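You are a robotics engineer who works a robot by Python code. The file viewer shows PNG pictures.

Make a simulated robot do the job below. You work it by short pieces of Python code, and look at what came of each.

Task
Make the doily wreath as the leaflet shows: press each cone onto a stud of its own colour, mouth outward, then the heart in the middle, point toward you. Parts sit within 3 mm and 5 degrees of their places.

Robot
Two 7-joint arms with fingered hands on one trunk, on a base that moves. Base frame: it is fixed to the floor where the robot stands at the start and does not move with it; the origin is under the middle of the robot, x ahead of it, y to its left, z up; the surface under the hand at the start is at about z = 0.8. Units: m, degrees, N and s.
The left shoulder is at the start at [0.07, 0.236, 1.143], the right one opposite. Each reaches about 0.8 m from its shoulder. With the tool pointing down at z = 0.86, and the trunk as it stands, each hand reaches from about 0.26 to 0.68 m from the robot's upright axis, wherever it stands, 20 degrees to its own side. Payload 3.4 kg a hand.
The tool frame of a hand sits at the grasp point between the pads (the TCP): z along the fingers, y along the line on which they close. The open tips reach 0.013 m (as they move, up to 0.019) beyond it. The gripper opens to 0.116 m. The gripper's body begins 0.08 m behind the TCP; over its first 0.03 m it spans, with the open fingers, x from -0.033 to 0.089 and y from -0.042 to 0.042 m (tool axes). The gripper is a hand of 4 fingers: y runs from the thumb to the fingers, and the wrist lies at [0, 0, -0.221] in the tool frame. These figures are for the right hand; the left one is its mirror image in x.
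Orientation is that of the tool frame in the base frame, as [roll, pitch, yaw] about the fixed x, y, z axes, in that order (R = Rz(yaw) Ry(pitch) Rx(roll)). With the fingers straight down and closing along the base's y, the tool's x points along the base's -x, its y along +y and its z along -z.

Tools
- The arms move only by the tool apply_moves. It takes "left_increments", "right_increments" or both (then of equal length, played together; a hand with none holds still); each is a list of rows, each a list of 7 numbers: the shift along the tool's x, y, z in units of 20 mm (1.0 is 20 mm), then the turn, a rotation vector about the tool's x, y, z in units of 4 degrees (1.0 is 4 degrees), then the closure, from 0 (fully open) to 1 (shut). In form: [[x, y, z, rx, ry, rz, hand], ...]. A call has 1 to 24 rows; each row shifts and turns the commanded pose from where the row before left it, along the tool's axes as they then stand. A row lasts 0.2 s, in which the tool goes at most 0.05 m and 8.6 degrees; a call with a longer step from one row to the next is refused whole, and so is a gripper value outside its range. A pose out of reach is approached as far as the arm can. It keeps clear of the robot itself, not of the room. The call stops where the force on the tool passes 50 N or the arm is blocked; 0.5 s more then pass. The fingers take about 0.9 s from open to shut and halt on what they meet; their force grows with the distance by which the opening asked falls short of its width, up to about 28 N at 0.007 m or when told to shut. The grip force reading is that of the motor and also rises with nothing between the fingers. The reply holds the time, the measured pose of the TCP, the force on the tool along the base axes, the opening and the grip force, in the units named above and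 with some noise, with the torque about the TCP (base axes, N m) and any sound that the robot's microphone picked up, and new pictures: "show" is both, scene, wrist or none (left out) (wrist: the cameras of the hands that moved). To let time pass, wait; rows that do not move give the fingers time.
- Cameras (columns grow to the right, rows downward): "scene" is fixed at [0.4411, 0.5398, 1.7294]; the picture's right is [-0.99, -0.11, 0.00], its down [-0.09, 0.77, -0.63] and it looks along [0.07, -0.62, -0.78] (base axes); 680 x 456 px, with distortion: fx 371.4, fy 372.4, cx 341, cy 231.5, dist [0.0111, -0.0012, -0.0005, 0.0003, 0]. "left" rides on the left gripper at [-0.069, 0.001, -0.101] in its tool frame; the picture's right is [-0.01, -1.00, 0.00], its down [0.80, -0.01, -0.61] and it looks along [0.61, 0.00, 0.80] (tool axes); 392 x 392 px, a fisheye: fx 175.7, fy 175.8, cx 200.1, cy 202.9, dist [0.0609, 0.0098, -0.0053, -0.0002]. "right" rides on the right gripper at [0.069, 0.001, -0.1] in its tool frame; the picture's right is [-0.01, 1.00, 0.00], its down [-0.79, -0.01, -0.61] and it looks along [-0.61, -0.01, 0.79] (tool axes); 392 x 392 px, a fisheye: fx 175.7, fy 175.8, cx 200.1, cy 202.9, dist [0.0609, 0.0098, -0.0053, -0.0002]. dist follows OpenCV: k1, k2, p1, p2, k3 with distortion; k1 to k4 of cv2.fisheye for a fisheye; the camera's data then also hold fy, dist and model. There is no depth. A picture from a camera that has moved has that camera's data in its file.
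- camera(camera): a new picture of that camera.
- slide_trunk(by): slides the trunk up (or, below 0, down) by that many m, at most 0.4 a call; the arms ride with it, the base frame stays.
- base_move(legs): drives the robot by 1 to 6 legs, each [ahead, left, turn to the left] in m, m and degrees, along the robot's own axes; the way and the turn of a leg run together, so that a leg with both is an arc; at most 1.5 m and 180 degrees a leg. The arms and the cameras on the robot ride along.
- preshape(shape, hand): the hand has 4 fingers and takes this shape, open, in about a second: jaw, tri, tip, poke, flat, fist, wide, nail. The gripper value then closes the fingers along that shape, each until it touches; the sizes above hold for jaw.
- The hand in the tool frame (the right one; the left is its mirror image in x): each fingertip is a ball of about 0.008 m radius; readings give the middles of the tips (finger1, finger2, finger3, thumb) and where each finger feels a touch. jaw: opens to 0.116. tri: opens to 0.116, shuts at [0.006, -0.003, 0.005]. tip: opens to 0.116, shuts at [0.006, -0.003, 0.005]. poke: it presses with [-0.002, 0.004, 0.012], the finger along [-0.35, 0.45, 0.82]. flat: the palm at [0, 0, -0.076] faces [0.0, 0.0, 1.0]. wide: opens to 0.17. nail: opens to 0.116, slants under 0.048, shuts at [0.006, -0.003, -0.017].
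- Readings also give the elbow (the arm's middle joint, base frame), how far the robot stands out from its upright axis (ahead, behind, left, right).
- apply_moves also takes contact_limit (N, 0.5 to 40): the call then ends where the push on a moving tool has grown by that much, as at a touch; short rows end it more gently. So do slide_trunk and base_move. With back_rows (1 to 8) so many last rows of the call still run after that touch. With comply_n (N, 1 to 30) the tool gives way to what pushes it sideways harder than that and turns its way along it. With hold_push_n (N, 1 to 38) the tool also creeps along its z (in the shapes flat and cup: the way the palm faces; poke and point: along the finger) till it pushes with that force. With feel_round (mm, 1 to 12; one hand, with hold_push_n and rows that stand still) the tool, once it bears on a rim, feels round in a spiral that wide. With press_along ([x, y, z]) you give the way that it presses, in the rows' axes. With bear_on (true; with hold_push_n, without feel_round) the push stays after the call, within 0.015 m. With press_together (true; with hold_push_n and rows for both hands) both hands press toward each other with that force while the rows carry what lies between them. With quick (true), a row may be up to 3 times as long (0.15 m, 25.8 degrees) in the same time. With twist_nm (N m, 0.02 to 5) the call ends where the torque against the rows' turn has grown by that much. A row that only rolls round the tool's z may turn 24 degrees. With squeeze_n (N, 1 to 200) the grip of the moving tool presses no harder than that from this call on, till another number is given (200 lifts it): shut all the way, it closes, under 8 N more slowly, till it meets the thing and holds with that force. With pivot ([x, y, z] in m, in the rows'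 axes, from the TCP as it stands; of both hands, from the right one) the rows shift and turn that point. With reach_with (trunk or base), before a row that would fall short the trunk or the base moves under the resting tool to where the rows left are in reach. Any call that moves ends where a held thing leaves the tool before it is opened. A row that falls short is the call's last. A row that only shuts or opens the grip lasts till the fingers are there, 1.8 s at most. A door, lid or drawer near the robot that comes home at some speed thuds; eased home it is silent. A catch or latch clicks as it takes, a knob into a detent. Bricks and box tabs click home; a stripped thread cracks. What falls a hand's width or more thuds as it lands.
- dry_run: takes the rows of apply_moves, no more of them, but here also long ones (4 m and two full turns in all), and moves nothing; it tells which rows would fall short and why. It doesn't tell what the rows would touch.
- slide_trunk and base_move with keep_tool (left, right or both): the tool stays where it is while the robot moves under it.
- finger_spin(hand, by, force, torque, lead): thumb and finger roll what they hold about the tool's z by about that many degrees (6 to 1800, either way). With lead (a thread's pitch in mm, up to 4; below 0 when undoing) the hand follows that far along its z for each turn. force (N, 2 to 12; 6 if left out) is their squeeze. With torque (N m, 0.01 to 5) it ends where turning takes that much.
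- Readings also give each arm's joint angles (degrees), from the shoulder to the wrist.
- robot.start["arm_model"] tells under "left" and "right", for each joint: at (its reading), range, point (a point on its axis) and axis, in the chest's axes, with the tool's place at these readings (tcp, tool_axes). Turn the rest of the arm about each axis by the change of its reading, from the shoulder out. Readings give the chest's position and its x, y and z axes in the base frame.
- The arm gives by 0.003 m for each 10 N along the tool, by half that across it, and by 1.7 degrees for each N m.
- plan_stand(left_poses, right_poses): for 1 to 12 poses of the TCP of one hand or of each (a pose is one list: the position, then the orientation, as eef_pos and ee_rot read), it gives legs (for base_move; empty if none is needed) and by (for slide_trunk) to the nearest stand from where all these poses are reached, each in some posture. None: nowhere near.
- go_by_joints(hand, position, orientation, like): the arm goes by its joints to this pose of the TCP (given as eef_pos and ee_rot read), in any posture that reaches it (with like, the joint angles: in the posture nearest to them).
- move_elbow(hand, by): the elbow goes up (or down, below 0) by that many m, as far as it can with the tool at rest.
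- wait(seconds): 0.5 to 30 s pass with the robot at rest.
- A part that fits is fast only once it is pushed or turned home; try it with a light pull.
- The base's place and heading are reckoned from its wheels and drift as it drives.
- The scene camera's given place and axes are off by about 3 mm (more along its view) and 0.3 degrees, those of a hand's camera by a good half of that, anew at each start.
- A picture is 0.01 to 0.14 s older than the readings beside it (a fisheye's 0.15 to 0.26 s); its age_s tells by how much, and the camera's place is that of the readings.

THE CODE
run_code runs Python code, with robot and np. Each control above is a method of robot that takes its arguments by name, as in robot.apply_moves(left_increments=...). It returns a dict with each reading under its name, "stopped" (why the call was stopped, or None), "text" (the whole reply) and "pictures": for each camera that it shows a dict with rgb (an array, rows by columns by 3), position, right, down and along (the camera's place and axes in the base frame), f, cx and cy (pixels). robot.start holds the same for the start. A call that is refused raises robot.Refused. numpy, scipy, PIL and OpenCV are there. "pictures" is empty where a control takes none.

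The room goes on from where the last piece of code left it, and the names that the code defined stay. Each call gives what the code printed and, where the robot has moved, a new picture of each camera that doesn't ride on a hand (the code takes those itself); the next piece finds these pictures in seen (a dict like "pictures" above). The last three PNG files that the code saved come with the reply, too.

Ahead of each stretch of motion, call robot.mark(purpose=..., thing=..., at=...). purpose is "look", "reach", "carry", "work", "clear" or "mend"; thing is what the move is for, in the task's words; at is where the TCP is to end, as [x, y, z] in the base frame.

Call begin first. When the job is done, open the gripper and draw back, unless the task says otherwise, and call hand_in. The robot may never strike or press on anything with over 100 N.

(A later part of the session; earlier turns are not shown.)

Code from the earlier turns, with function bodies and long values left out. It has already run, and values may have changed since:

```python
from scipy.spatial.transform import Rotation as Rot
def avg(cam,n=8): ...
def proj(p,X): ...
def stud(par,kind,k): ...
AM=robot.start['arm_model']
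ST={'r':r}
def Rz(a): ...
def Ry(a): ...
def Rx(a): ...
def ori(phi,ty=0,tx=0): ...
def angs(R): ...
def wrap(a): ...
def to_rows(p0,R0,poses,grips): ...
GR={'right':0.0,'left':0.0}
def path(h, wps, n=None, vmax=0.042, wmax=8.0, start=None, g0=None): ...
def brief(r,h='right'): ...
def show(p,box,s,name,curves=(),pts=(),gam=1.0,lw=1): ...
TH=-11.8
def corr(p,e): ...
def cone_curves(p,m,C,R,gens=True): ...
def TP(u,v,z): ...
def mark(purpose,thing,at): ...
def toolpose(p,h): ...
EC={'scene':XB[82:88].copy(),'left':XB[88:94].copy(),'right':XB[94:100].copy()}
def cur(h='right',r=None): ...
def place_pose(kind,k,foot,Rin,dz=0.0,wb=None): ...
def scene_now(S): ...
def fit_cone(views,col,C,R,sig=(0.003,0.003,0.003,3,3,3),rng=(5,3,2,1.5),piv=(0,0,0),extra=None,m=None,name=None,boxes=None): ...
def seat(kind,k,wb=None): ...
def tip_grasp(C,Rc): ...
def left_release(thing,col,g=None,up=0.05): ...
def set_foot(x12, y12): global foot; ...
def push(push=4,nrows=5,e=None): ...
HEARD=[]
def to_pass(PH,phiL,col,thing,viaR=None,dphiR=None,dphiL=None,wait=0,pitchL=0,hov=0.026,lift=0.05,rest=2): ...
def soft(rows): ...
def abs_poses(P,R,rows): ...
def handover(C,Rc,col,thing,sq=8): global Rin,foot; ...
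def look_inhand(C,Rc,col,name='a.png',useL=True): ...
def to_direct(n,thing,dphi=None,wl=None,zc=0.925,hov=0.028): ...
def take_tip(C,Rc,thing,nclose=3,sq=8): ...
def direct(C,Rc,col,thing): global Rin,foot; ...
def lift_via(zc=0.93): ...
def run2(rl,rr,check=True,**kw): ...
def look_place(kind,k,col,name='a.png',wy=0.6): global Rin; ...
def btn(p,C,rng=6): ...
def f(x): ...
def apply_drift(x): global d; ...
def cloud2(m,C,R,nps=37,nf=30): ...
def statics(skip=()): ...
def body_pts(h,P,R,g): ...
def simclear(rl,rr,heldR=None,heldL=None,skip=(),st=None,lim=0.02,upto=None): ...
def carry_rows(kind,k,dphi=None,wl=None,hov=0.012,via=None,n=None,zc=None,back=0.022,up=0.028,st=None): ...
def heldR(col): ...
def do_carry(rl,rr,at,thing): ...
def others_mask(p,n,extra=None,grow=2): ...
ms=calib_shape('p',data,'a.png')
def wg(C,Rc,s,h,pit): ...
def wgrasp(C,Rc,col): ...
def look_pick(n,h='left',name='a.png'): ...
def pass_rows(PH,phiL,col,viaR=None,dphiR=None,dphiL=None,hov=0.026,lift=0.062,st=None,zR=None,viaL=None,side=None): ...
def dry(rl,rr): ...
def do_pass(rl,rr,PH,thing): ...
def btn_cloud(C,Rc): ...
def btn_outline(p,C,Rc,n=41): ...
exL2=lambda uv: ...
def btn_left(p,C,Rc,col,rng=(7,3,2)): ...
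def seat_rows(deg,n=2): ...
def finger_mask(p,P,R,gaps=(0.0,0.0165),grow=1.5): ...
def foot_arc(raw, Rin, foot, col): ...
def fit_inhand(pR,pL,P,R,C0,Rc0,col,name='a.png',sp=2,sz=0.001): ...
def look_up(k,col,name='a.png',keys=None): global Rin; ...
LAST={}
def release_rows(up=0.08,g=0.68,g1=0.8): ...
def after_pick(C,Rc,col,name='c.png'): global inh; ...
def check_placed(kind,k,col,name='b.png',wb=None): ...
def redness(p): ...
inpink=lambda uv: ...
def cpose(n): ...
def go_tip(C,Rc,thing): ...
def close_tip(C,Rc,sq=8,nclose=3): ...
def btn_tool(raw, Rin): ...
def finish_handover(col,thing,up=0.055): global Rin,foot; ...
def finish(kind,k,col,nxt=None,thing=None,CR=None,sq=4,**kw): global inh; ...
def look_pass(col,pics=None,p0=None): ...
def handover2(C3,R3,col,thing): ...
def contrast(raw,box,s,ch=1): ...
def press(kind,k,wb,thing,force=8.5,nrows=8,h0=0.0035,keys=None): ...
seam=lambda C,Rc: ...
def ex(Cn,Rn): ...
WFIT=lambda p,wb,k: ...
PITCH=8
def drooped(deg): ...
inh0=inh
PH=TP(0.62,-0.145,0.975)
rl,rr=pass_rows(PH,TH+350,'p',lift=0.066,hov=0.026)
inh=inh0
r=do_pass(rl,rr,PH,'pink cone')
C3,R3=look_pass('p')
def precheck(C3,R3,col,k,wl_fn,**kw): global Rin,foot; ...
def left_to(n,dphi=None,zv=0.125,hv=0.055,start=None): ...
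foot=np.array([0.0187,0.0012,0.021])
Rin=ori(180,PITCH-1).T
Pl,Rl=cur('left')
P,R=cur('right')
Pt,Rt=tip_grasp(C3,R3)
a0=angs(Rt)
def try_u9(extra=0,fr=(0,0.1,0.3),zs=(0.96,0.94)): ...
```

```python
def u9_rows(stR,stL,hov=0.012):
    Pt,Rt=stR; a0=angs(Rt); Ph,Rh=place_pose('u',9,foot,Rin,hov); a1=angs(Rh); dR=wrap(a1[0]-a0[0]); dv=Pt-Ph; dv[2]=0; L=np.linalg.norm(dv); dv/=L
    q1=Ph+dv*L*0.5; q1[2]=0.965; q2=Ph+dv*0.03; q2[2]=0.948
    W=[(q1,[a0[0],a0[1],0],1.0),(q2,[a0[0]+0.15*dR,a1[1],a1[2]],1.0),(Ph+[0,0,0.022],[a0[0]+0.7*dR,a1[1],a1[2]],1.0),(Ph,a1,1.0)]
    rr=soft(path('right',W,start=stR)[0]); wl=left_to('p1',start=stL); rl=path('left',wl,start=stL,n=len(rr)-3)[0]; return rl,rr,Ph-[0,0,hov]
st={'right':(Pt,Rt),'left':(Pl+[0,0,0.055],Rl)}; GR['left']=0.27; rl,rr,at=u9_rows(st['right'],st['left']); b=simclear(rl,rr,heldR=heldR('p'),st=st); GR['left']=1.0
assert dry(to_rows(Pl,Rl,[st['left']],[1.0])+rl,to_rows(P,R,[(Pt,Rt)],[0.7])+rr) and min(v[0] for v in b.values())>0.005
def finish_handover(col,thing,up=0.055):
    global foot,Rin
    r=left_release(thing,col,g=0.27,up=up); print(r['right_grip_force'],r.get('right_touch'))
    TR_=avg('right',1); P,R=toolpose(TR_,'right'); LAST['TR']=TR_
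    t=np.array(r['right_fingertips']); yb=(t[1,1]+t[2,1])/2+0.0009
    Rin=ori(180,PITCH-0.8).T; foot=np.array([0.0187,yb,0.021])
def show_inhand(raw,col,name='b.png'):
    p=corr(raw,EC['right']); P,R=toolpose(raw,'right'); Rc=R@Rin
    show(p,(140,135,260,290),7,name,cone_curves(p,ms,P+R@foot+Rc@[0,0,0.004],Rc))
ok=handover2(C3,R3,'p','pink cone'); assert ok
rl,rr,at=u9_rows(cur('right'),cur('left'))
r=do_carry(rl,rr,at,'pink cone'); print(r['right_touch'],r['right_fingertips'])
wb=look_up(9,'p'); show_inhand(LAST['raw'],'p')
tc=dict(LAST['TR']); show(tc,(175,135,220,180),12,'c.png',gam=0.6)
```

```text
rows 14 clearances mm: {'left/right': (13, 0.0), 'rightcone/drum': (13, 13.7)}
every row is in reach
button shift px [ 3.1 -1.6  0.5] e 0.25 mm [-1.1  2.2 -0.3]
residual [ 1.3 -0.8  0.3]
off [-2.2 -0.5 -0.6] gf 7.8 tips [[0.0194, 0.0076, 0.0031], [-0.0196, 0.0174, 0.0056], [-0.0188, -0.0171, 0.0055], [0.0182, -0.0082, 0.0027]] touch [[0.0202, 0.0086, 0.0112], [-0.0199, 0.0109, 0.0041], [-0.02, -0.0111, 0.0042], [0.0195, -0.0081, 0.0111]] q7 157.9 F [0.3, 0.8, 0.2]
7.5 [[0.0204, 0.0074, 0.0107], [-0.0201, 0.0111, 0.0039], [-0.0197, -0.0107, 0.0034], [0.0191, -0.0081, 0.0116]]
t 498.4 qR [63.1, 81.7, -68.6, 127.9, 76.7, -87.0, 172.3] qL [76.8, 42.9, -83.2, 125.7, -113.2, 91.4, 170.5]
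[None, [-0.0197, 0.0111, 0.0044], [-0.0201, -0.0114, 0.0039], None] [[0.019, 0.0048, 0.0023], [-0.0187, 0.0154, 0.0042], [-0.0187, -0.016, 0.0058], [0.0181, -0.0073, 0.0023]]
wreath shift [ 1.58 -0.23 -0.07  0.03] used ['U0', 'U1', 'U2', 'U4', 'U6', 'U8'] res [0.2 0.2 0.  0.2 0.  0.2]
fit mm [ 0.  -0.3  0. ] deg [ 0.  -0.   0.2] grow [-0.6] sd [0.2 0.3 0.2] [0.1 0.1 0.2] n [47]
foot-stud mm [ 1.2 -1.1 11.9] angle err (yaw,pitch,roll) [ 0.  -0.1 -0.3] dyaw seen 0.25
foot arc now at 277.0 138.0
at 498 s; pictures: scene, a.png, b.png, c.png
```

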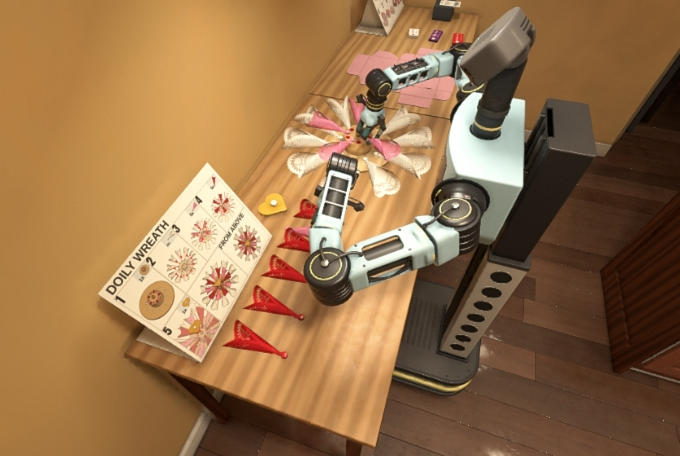

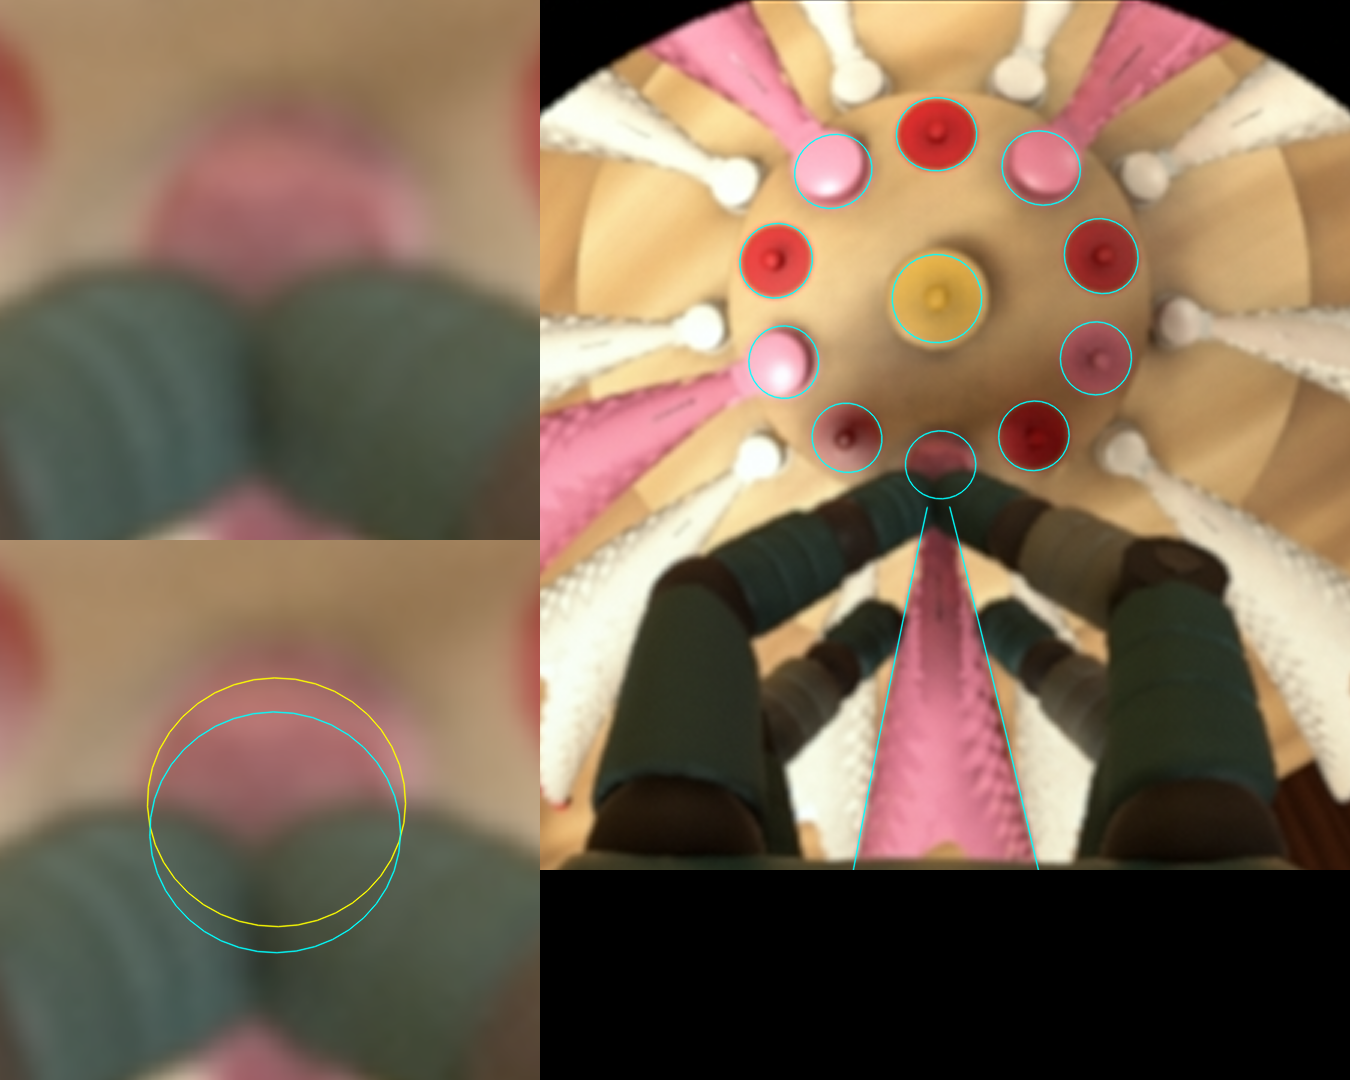

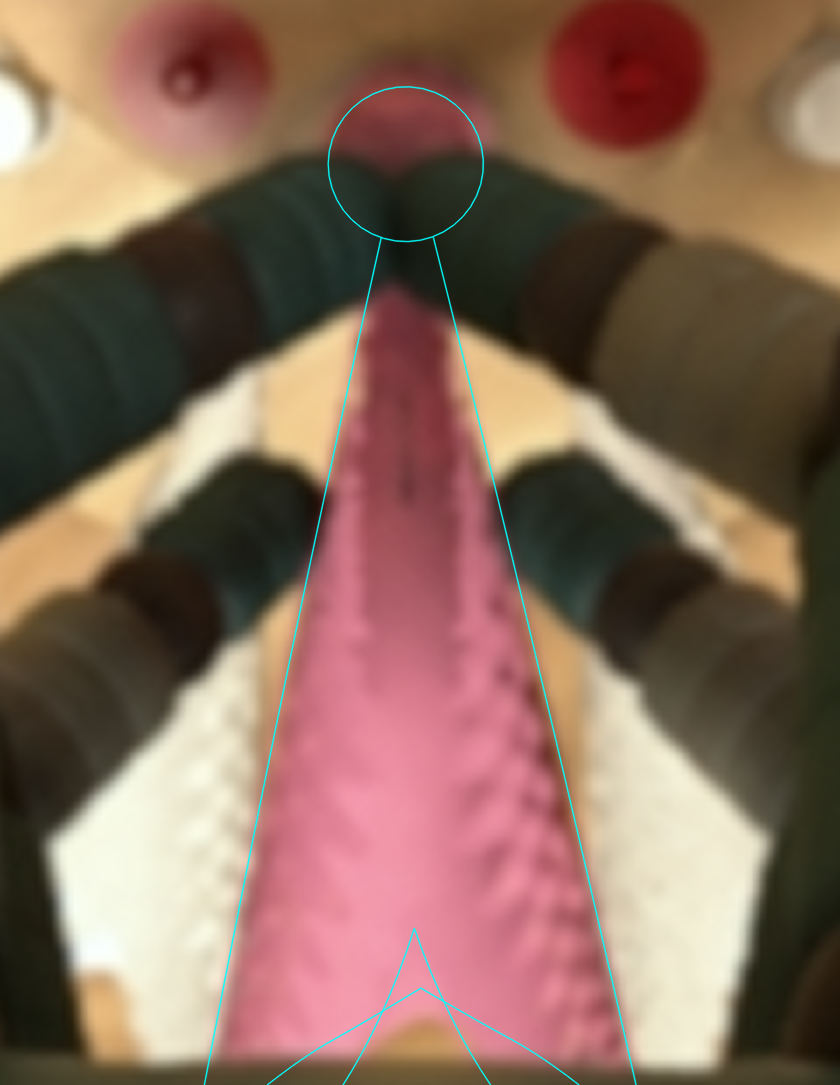

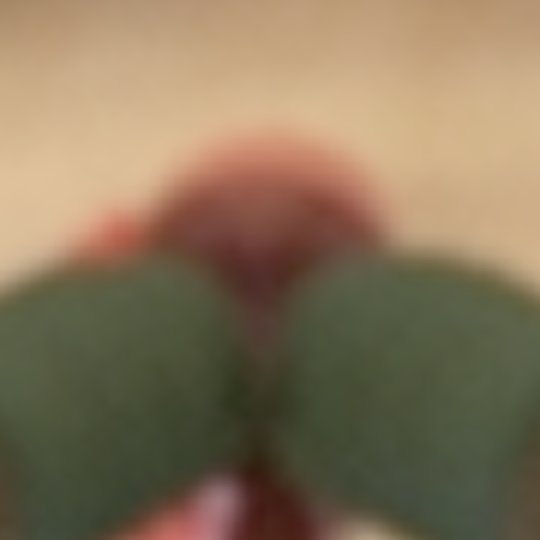

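```python
set_foot(270,128); Rin=Rin@Rz(0.2)
def depth(k,wb):
    raw=avg('right',1); p=corr(raw,EC['right']); P,R=toolpose(raw,'right'); w2=WFIT(p,wb,k); print('stud in tool',(R.T@(stud(w2,'u',k)-P)).round(4),'foot',foot.round(4),'hand',angs(R).round(1))
    show(p,(140,135,260,290),7,'a.png',cone_curves(p,ms,*seat('u',k,w2))); return w2
ok,wb=press('u',9,wb,'pink cone',force=9,nrows=8); print(ok); brief(ST['r'])
if ok: finish('u',9,'p','p1','pink cone',up=0.075)
else: wb=depth(9,wb)
```

```text
foot [0.0193 0.0007 0.021 ]
wreath shift [ 0.7  -1.41 -1.45 -0.05] used ['U0', 'U1', 'U2', 'U4', 'U6', 'U8'] res [0.1 0.  0.1 0.1 0.2 0.1]
before press: stud-foot [-0.2 -0.7 -5.5] F [0.1, -1.0, 2.1]
['right_contact_force: [0.2, -1.7, 9.4]', 'right_mean force: [0.6, -1.62, 6.33]', 'right_touch: [[0.0169, 0.0026, 0.0076], [-0.0199, 0.0117, 0.0048], [-0.0198, -0.0108, 0.0041], [0.0181, -0.0059, 0.0076]]']
False
t 501.0 stopped None pos [0.463, -0.5708, 0.8821] ang [-47.5   8.1   0.1] F [0.2, -1.7, 9.4] T [-0.16, -0.15, 0.01] gap 0.0117 gf 8.2
   tips [[0.0189, 0.0056, 0.0009], [-0.0187, 0.0154, 0.0042], [-0.0187, -0.016, 0.0058], [0.0181, -0.0073, 0.0023]] q [43.8, 79.8, -50.2, 128.5, 72.5, -88.9, 172.5] base [0.1418, -0.1814, -11.1]
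   >> right_mean force: [0.6, -1.62, 6.33]
   >> right_touch: [[0.0169, 0.0026, 0.0076], [-0.0199, 0.0117, 0.0048], [-0.0198, -0.0108, 0.0041], [0.0181, -0.0059, 0.0076]]
   >> right joints allow a turn about the tool's z of: [0.0, -340.0]
wreath shift [-1.65  0.86  1.1   0.03] used ['U0', 'U1', 'U2', 'U4', 'U6', 'U8'] res [0.2 0.2 0.1 0.1 0.1 0.2]
stud in tool [0.0186 0.0009 0.024 ] foot [0.0193 0.0007 0.021 ] hand [-47.6   8.   -0.1]
at 501 s; pictures: scene, a.png
```

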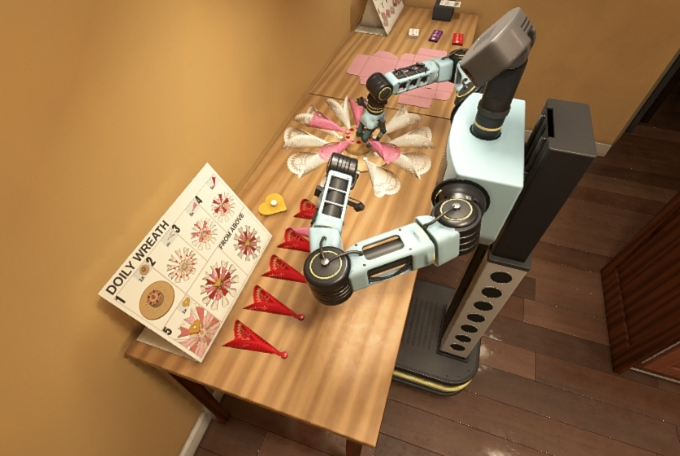

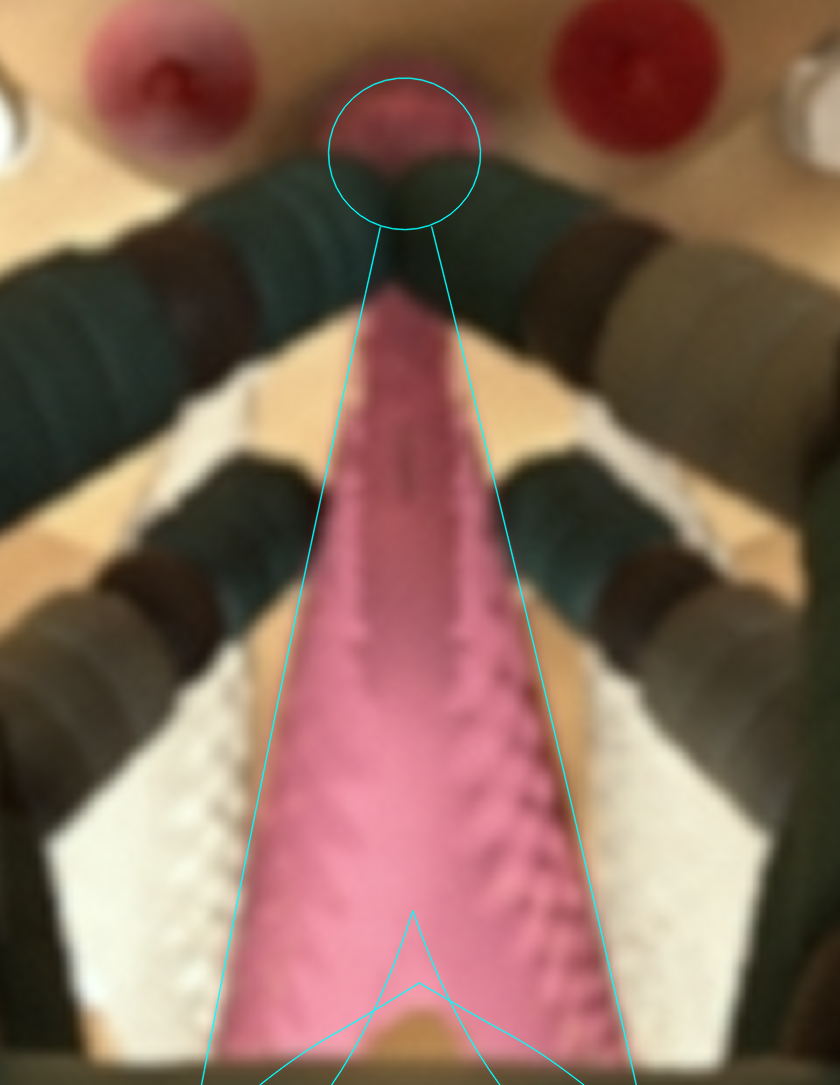

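```python
P,R=cur('right'); mark('work','pink cone',P-[0,0,0.003]); n0=len(HEARD)
r=push(11,6); brief(r)
if len(HEARD)>n0: finish('u',9,'p','p1','pink cone',up=0.075)
else: wb=depth(9,wb)
```

```text
** heard: snap
['right_contact_force: [-0.3, -2.0, 9.5]', 'right_mean force: [0.75, -1.54, 7.0]', 'right_touch: [[0.0156, 0.0038, 0.0076], [-0.0203, 0.0106, 0.0033], [-0.0198, -0.0112, 0.004], -]', 'heard: snap']
t 502.4 stopped None pos [0.464, -0.5724, 0.879] ang [-47.4   7.9  -0.1] F [-0.3, -2.0, 9.5] T [-0.09, -0.05, 0.0] gap 0.0117 gf 7.6
   tips [[0.0189, 0.0056, 0.0009], [-0.0189, 0.0167, 0.0043], [-0.0187, -0.016, 0.0058], [0.0181, -0.0073, 0.0023]] q [43.5, 79.7, -50.4, 128.1, 72.4, -88.6, 172.3] base [0.1418, -0.1814, -11.1]
   >> right_mean force: [0.75, -1.54, 7.0]
   >> right_touch: [[0.0156, 0.0038, 0.0076], [-0.0203, 0.0106, 0.0033], [-0.0198, -0.0112, 0.004], -]
   >> right joints allow a turn about the tool's z of: [0.0, -340.0]
   >> heard: snap
fit mm [1.6 0.5 0. ] deg [ 0.1 -0.2  0. ] grow [-0.2] sd [0.4 0.3 0.6] [0.3 0.2 0.2] n [139]
t 505.8 elbows [0.1862, -0.6963, 1.1117] [0.4925, 0.1573, 1.0793] q7 170.3 171.0
[[-0.0186, 0.036, 0.0053], [0.0155, 0.0269, 0.0067], [0.0159, -0.0284, 0.0074], [-0.0181, -0.0374, 0.005]] [[-0.0193, 0.042, 0.0036], [0.0192, 0.0325, 0.0045], [0.0195, -0.0324, 0.0045], [-0.0191, -0.0433, 0.0051]] 3.9
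wreath shift [ 0.13 -0.26 -0.9   0.09] used ['U0', 'U1', 'U2', 'U4', 'U6', 'U8'] res [0.1 0.1 0.1 0.1 0.1 0. ]
button off seat mm (radial, side) [-0.9  0. ]
fit mm [1.  0.1 0.2] deg [-1.  -1.3 -0. ] grow [-0.3] sd [0.4 0.2 0.3] [0.5 0.3 0.2] n [154]
at 506 s; pictures: scene, a.png, c.png, b.png
```

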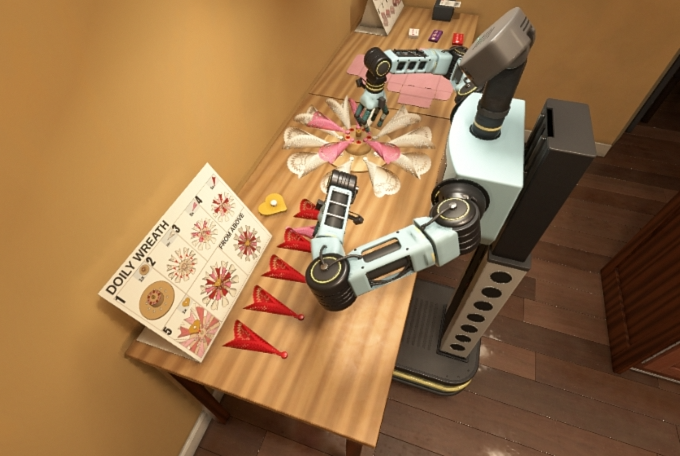

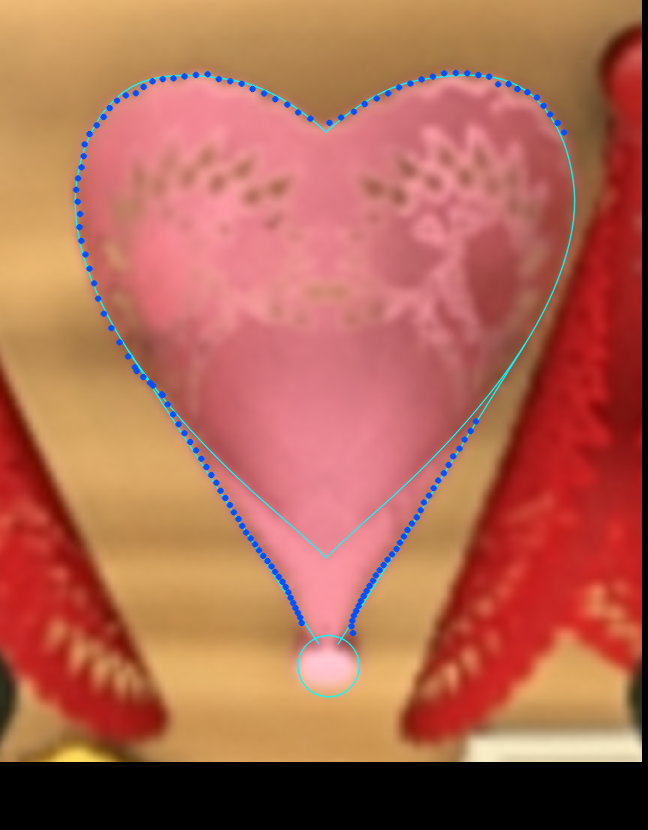

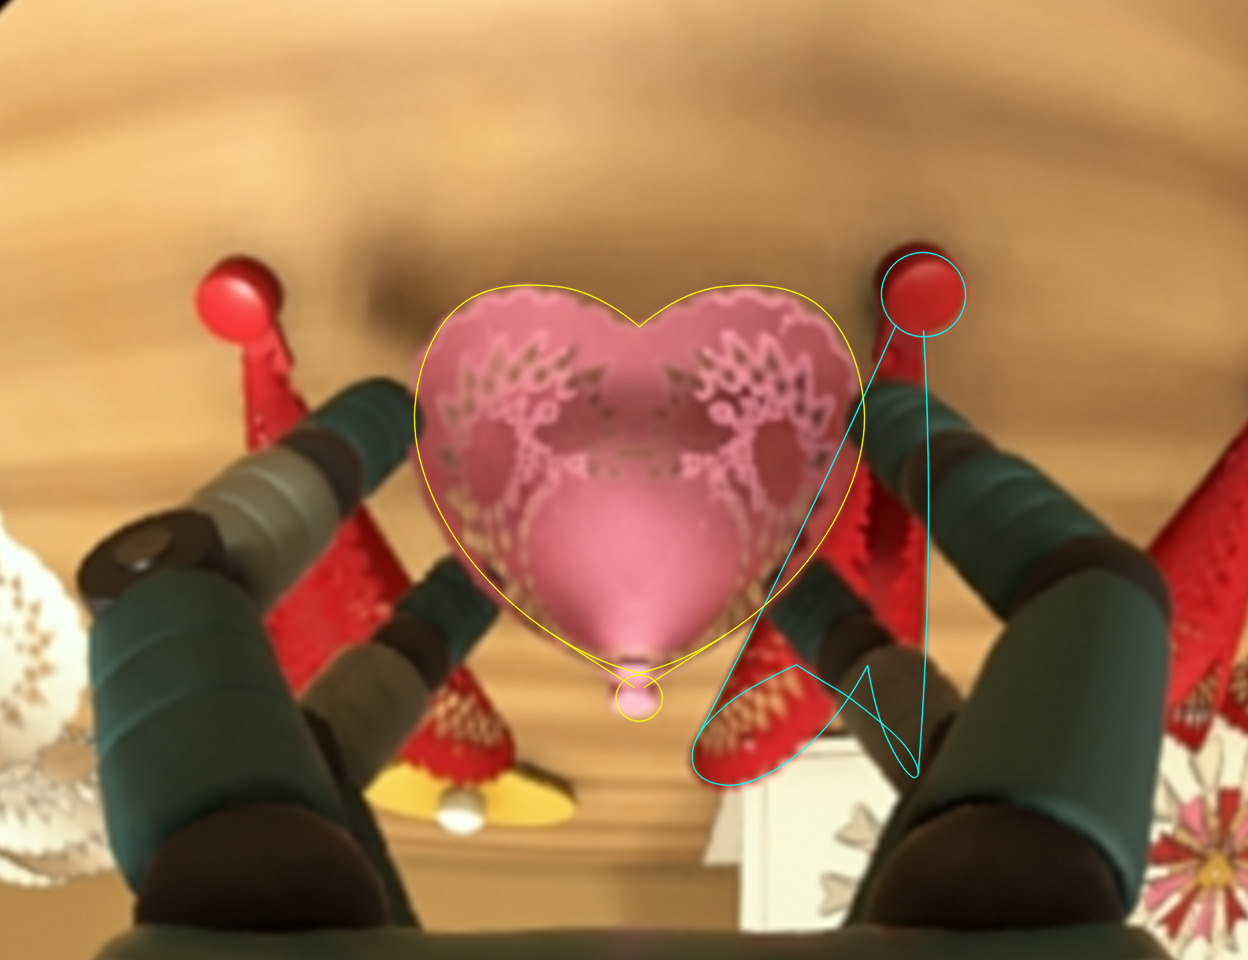

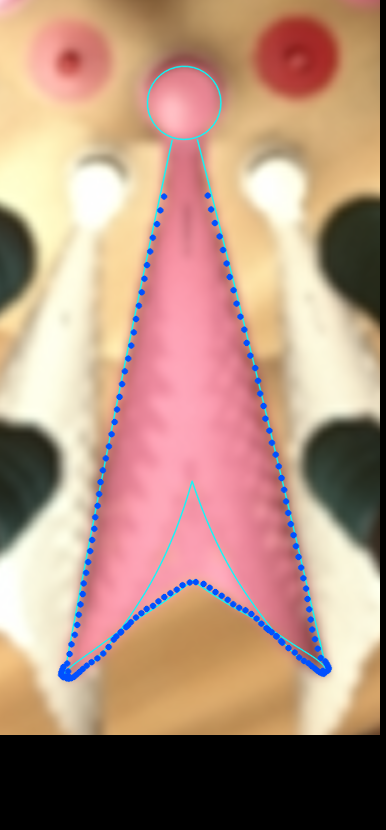

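```python
inh0=inh; PH=TP(0.62,-0.15,0.975); P,R=cur('right')
inh=drooped(5); rl,rr=pass_rows(PH,TH+348,'p',lift=0.066,hov=0.026,viaR=(P+TP(0.03,0.05,0)+[0,0,0.02],0.85)); inh=inh0
b=simclear(rl,rr,heldL=('p',*drooped(2)))
if dry(rl,rr) and min(v[0] for v in b.values())>0.004:
    r=do_pass(rl,rr,PH,'pink cone'); print(r['left_touch'],r['left_fingertips'])
    C3,R3=look_pass('p')
```

```text
nl,nr 8 11 dL,dR -12 24
rows 12 clearances mm: {'right/leftcone': (9, 9.7), 'leftcone/r2': (10, 1.3), 'left/r2': (14, 0.0)}
every row is in reach
t 509.1 qL [86.7, 19.4, -78.7, 105.7, -103.8, 96.3, 161.3] qR [85.8, 10.2, -74.2, 68.3, 77.7, -101.6, 158.2] [0.5321, 0.0469, 1.1389] [0.4301, -0.4998, 1.1316] gf 4.0
[[-0.0187, 0.0364, 0.0048], [0.0161, 0.027, 0.0074], [0.0164, -0.0273, 0.0063], [-0.0192, -0.0373, 0.0051]] [[-0.0193, 0.042, 0.0036], [0.0192, 0.0325, 0.0045], [0.0195, -0.0324, 0.0045], [-0.0191, -0.0433, 0.0051]]
coarse [32.8  0.   7.8 25. ]
button shift px [ 3.8 -3.8  0.8] e 0.34 mm [-2.9  3.1 -0.8]
button shift px [0.  0.  0.7] e 0.31 mm [0. 0. 0.]
left button [25.   -1.25 -0.5 ]
fit mm [-2.   0.8 -2.2] deg [-1.1 -0.  -1.2] grow [-1.5  0.5] sd [0.2 0.2 0.3] [0.5 0.2 0.1] n [71, 63]
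res [-1.2 -0.9 -0.5  1.9] cone angles [155.2  -0.4  -1. ]
at 509 s; pictures: scene, a.png, c.png
```

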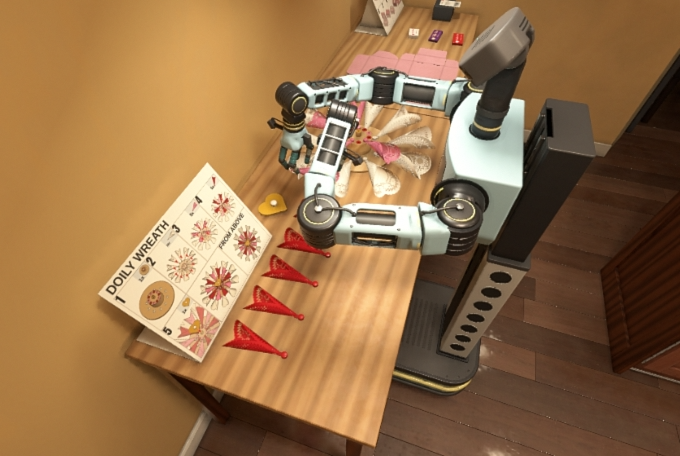

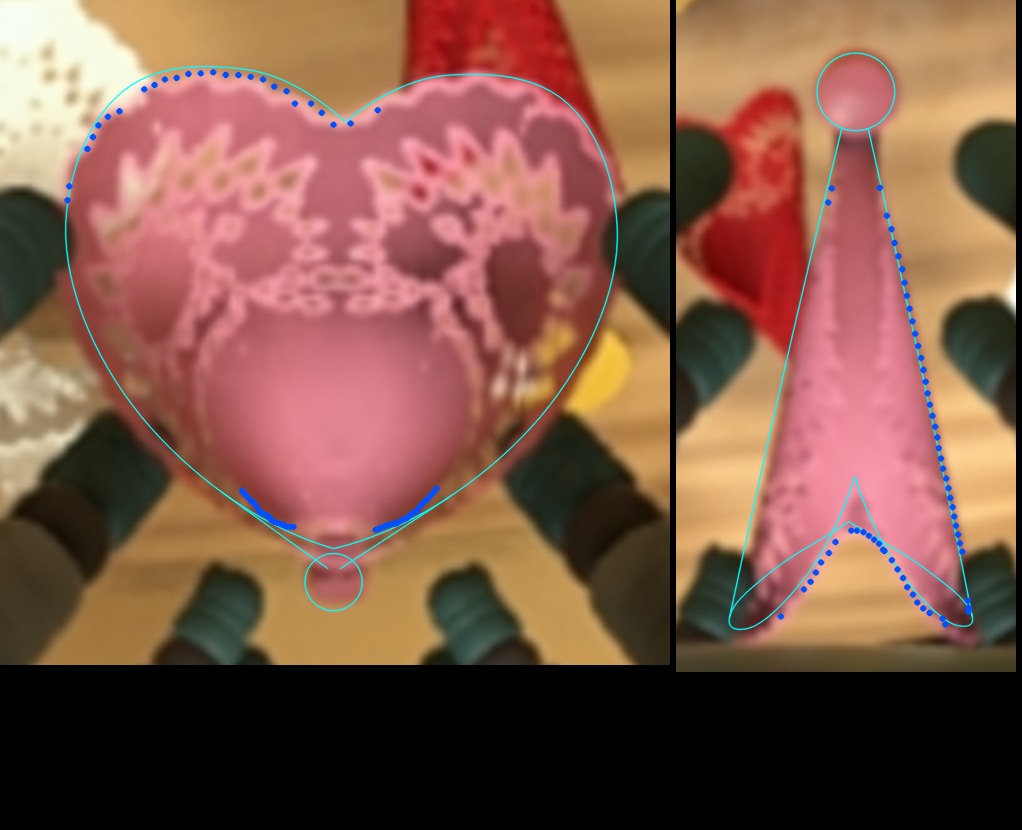

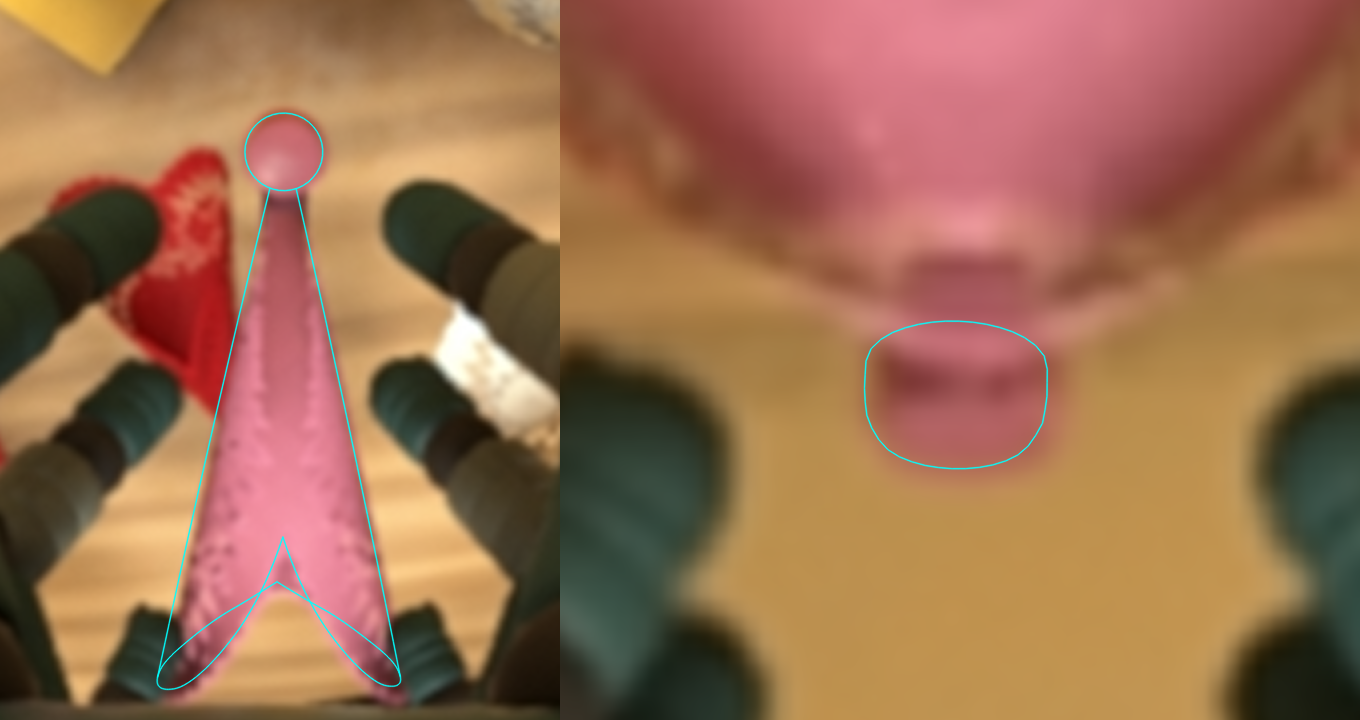

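```python
pR,pL=LAST['pp']; HEART_R2=pR
uL=proj(pL,C3)[0]+[0.6,0.3]; uR=proj(pR,C3+R3@[0,0,0.003])[0]+[0.1,-0.4]; pv=np.array([0.13,0,0.03])
exL=others_mask(pL,None,grow=1); exR=others_mask(pR,None,grow=1); fR=finger_mask(pR,*cur('right'),gaps=(0.037,0.037))
ex=lambda Cn,Rn:np.r_[(proj(pL,Cn)[0]-uL)/[0.7,0.3],(proj(pR,Cn+Rn@[0,0,0.003])[0]-uR)/0.3]
C3,R3=fit_cone([(pL,lambda uv:exL(uv)|(np.hypot(*(uv-uL).T)<11)),(pR,lambda uv:exR(uv)|fR(uv))],'p',C3,R3@Ry(-1.5),sig=(0.003,0.003,0.003,2,3,2),rng=(2,2,1.5),piv=(0,0,0),extra=ex,name='a.png')
print(ex(C3,R3).round(1),Rot.from_matrix(R3).as_euler('ZYX',degrees=True).round(1))
Sx=scene_now(avg('scene',10))
x,y,h=ST['r']['robot x, y, heading']; cs=[]
for z,(a,b,w) in((0.0,(0.263,0.263,0.25)),(0.25,(0.263,0.263,0.25))):
    q=np.array([[a,w,z],[a,-w,z],[-b,-w,z],[-b,w,z],[a,w,z]])@Rz(h).T+[x,y,0]; cs.append(proj(Sx,q))
cs.append((proj(Sx,np.array([TP(0.34,0.43,z) for z in(0,0.3,0.6,0.78)])),(255,0,255)))
cs.append((proj(Sx,np.array([TP(0.298,v,0.8) for v in(-0.5,0,0.48)])),(255,255,0)))
show(Sx,(300,260,560,456),5,'b.png',cs,gam=0.55)
```

```text
fit mm [-0.2 -0.1  0.6] deg [-0.7  0.6  0. ] grow [0.2 0.3] sd [0.2 0.2 0.4] [0.4 0.2 0.1] n [75, 67]
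[-0.8  0.6 -0.5  0.9] [155.2  -1.3  -1.6]
at 509 s; pictures: a.png, b.png
```

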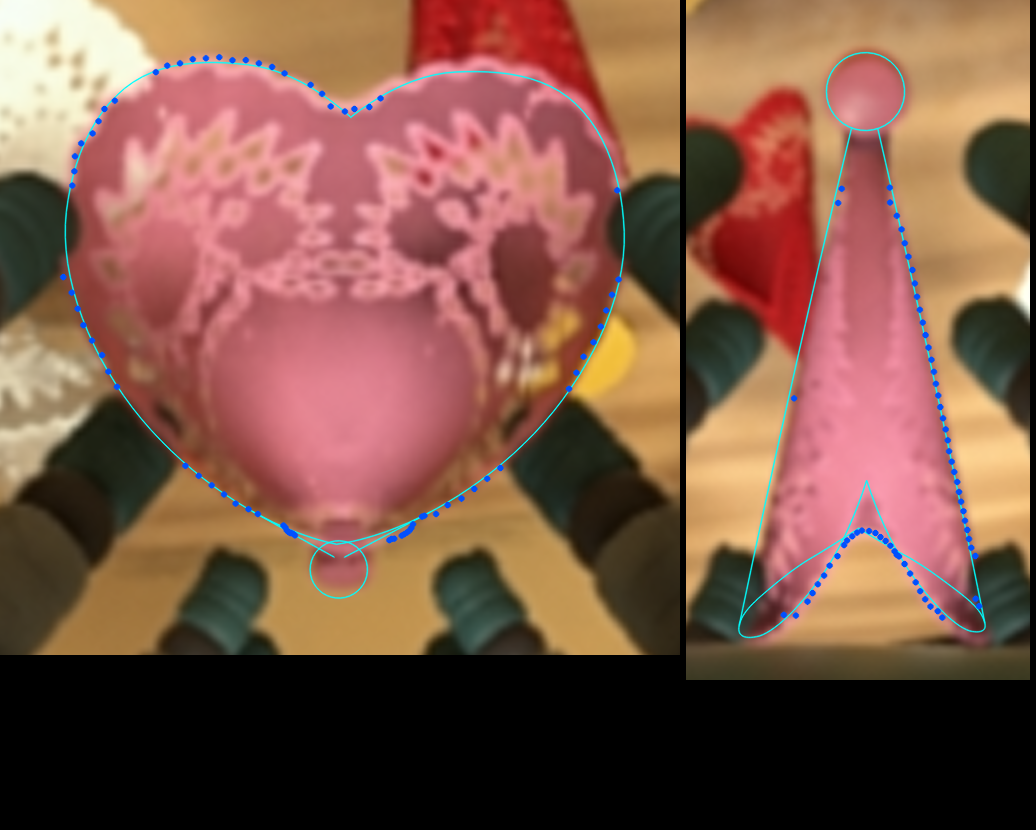

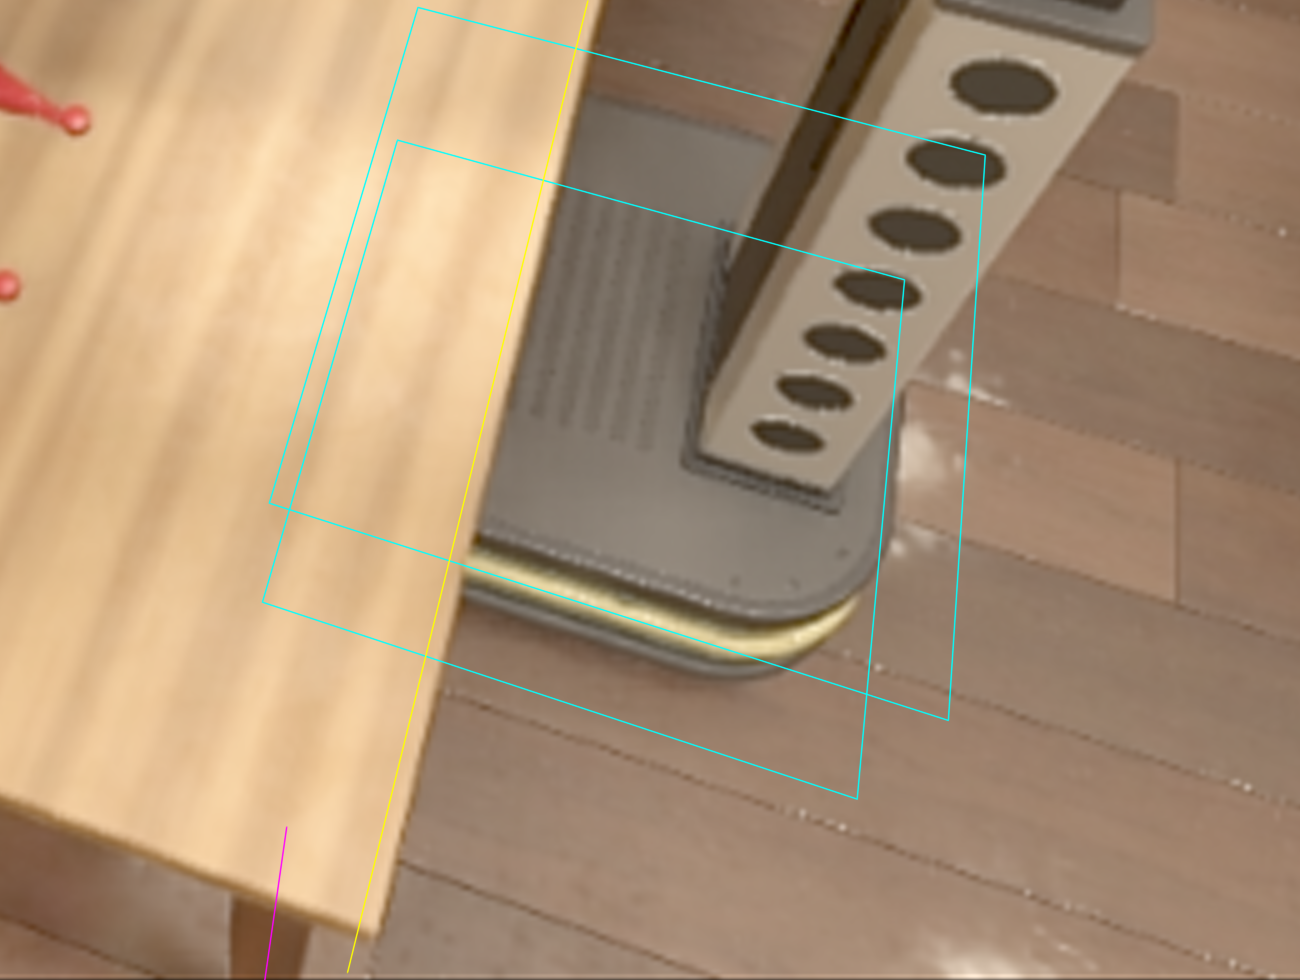

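```python
def park(start=None):
    Pl_,Rl_=start or cur('left'); a=angs(Rl_); q=TP(0.50,0.25,1.0)
    return [(0.7*Pl_+0.3*q+[0,0,0.012],[a[0],a[1]*0.7,0],0.27),(q,[a[0],0,0],0.27)]
ok=precheck(C3,R3,'p',1,park,zc=0.962); assert ok
ok=handover2(C3,R3,'p','pink cone'); assert ok
rl,rr,at=carry_rows('u',1,wl=park(),zc=0.962)
r=do_carry(rl,rr,at,'pink cone'); print(r['right_touch'],r['right_fingertips'])
wb=look_up(1,'p'); show_inhand(LAST['raw'],'p')
tc=dict(LAST['TR']); show(tc,(175,135,220,180),12,'c.png',gam=0.6)
```

```text
rows 14 clearances mm: {'rightcone/drum': (13, 13.7), 'left/right': (13, 0.0), 'rightcone/post': (18, 12.3)}
every row is in reach
button shift px [0.2 0.7 0.2] e 0.2 mm [0.5 0.1 0.1]
residual [ 1.5 -0.2 -0.2]
off [-0.1 -0.2  0.5] gf 7.5 tips [[0.019, 0.0051, 0.0012], [-0.0197, 0.0163, 0.0057], [-0.019, -0.0171, 0.0048], [0.0167, -0.0084, 0.0024]] touch [None, [-0.0201, 0.0107, 0.0044], [-0.02, -0.0115, 0.0042], None] q7 162.5 F [0.1, -0.2, -0.3]
8.0 [None, [-0.0202, 0.0107, 0.005], [-0.0203, -0.0111, 0.0042], None]
t 529.4 qR [66.3, 95.0, -72.6, 119.1, 90.2, -76.5, 78.8] qL [83.4, 99.8, -67.1, 126.9, -79.1, 102.2, 105.8]
[None, [-0.0197, 0.0116, 0.0038], [-0.0201, -0.0114, 0.0034], None] [[0.019, 0.0051, 0.0012], [-0.0197, 0.0163, 0.0057], [-0.019, -0.0171, 0.0048], [0.0167, -0.0084, 0.0024]]
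wreath shift [ 2.37  0.08 -0.37  0.06] used ['U0', 'U2', 'U4', 'U6', 'U8'] res [0.1 0.  0.1 0.1 0.1]
fit mm [ 0.  -0.2  0. ] deg [ 0. -0.  0.] grow [-0.7] sd [0.2 0.2 0.2] [0.1 0.1 0.2] n [50]
foot-stud mm [-2.8  0.4 13.8] angle err (yaw,pitch,roll) [-0.2  0.  -0. ] dyaw seen 0.04
foot arc now at 268.0 138.0
at 529 s; pictures: scene, a.png, b.png, c.png
```

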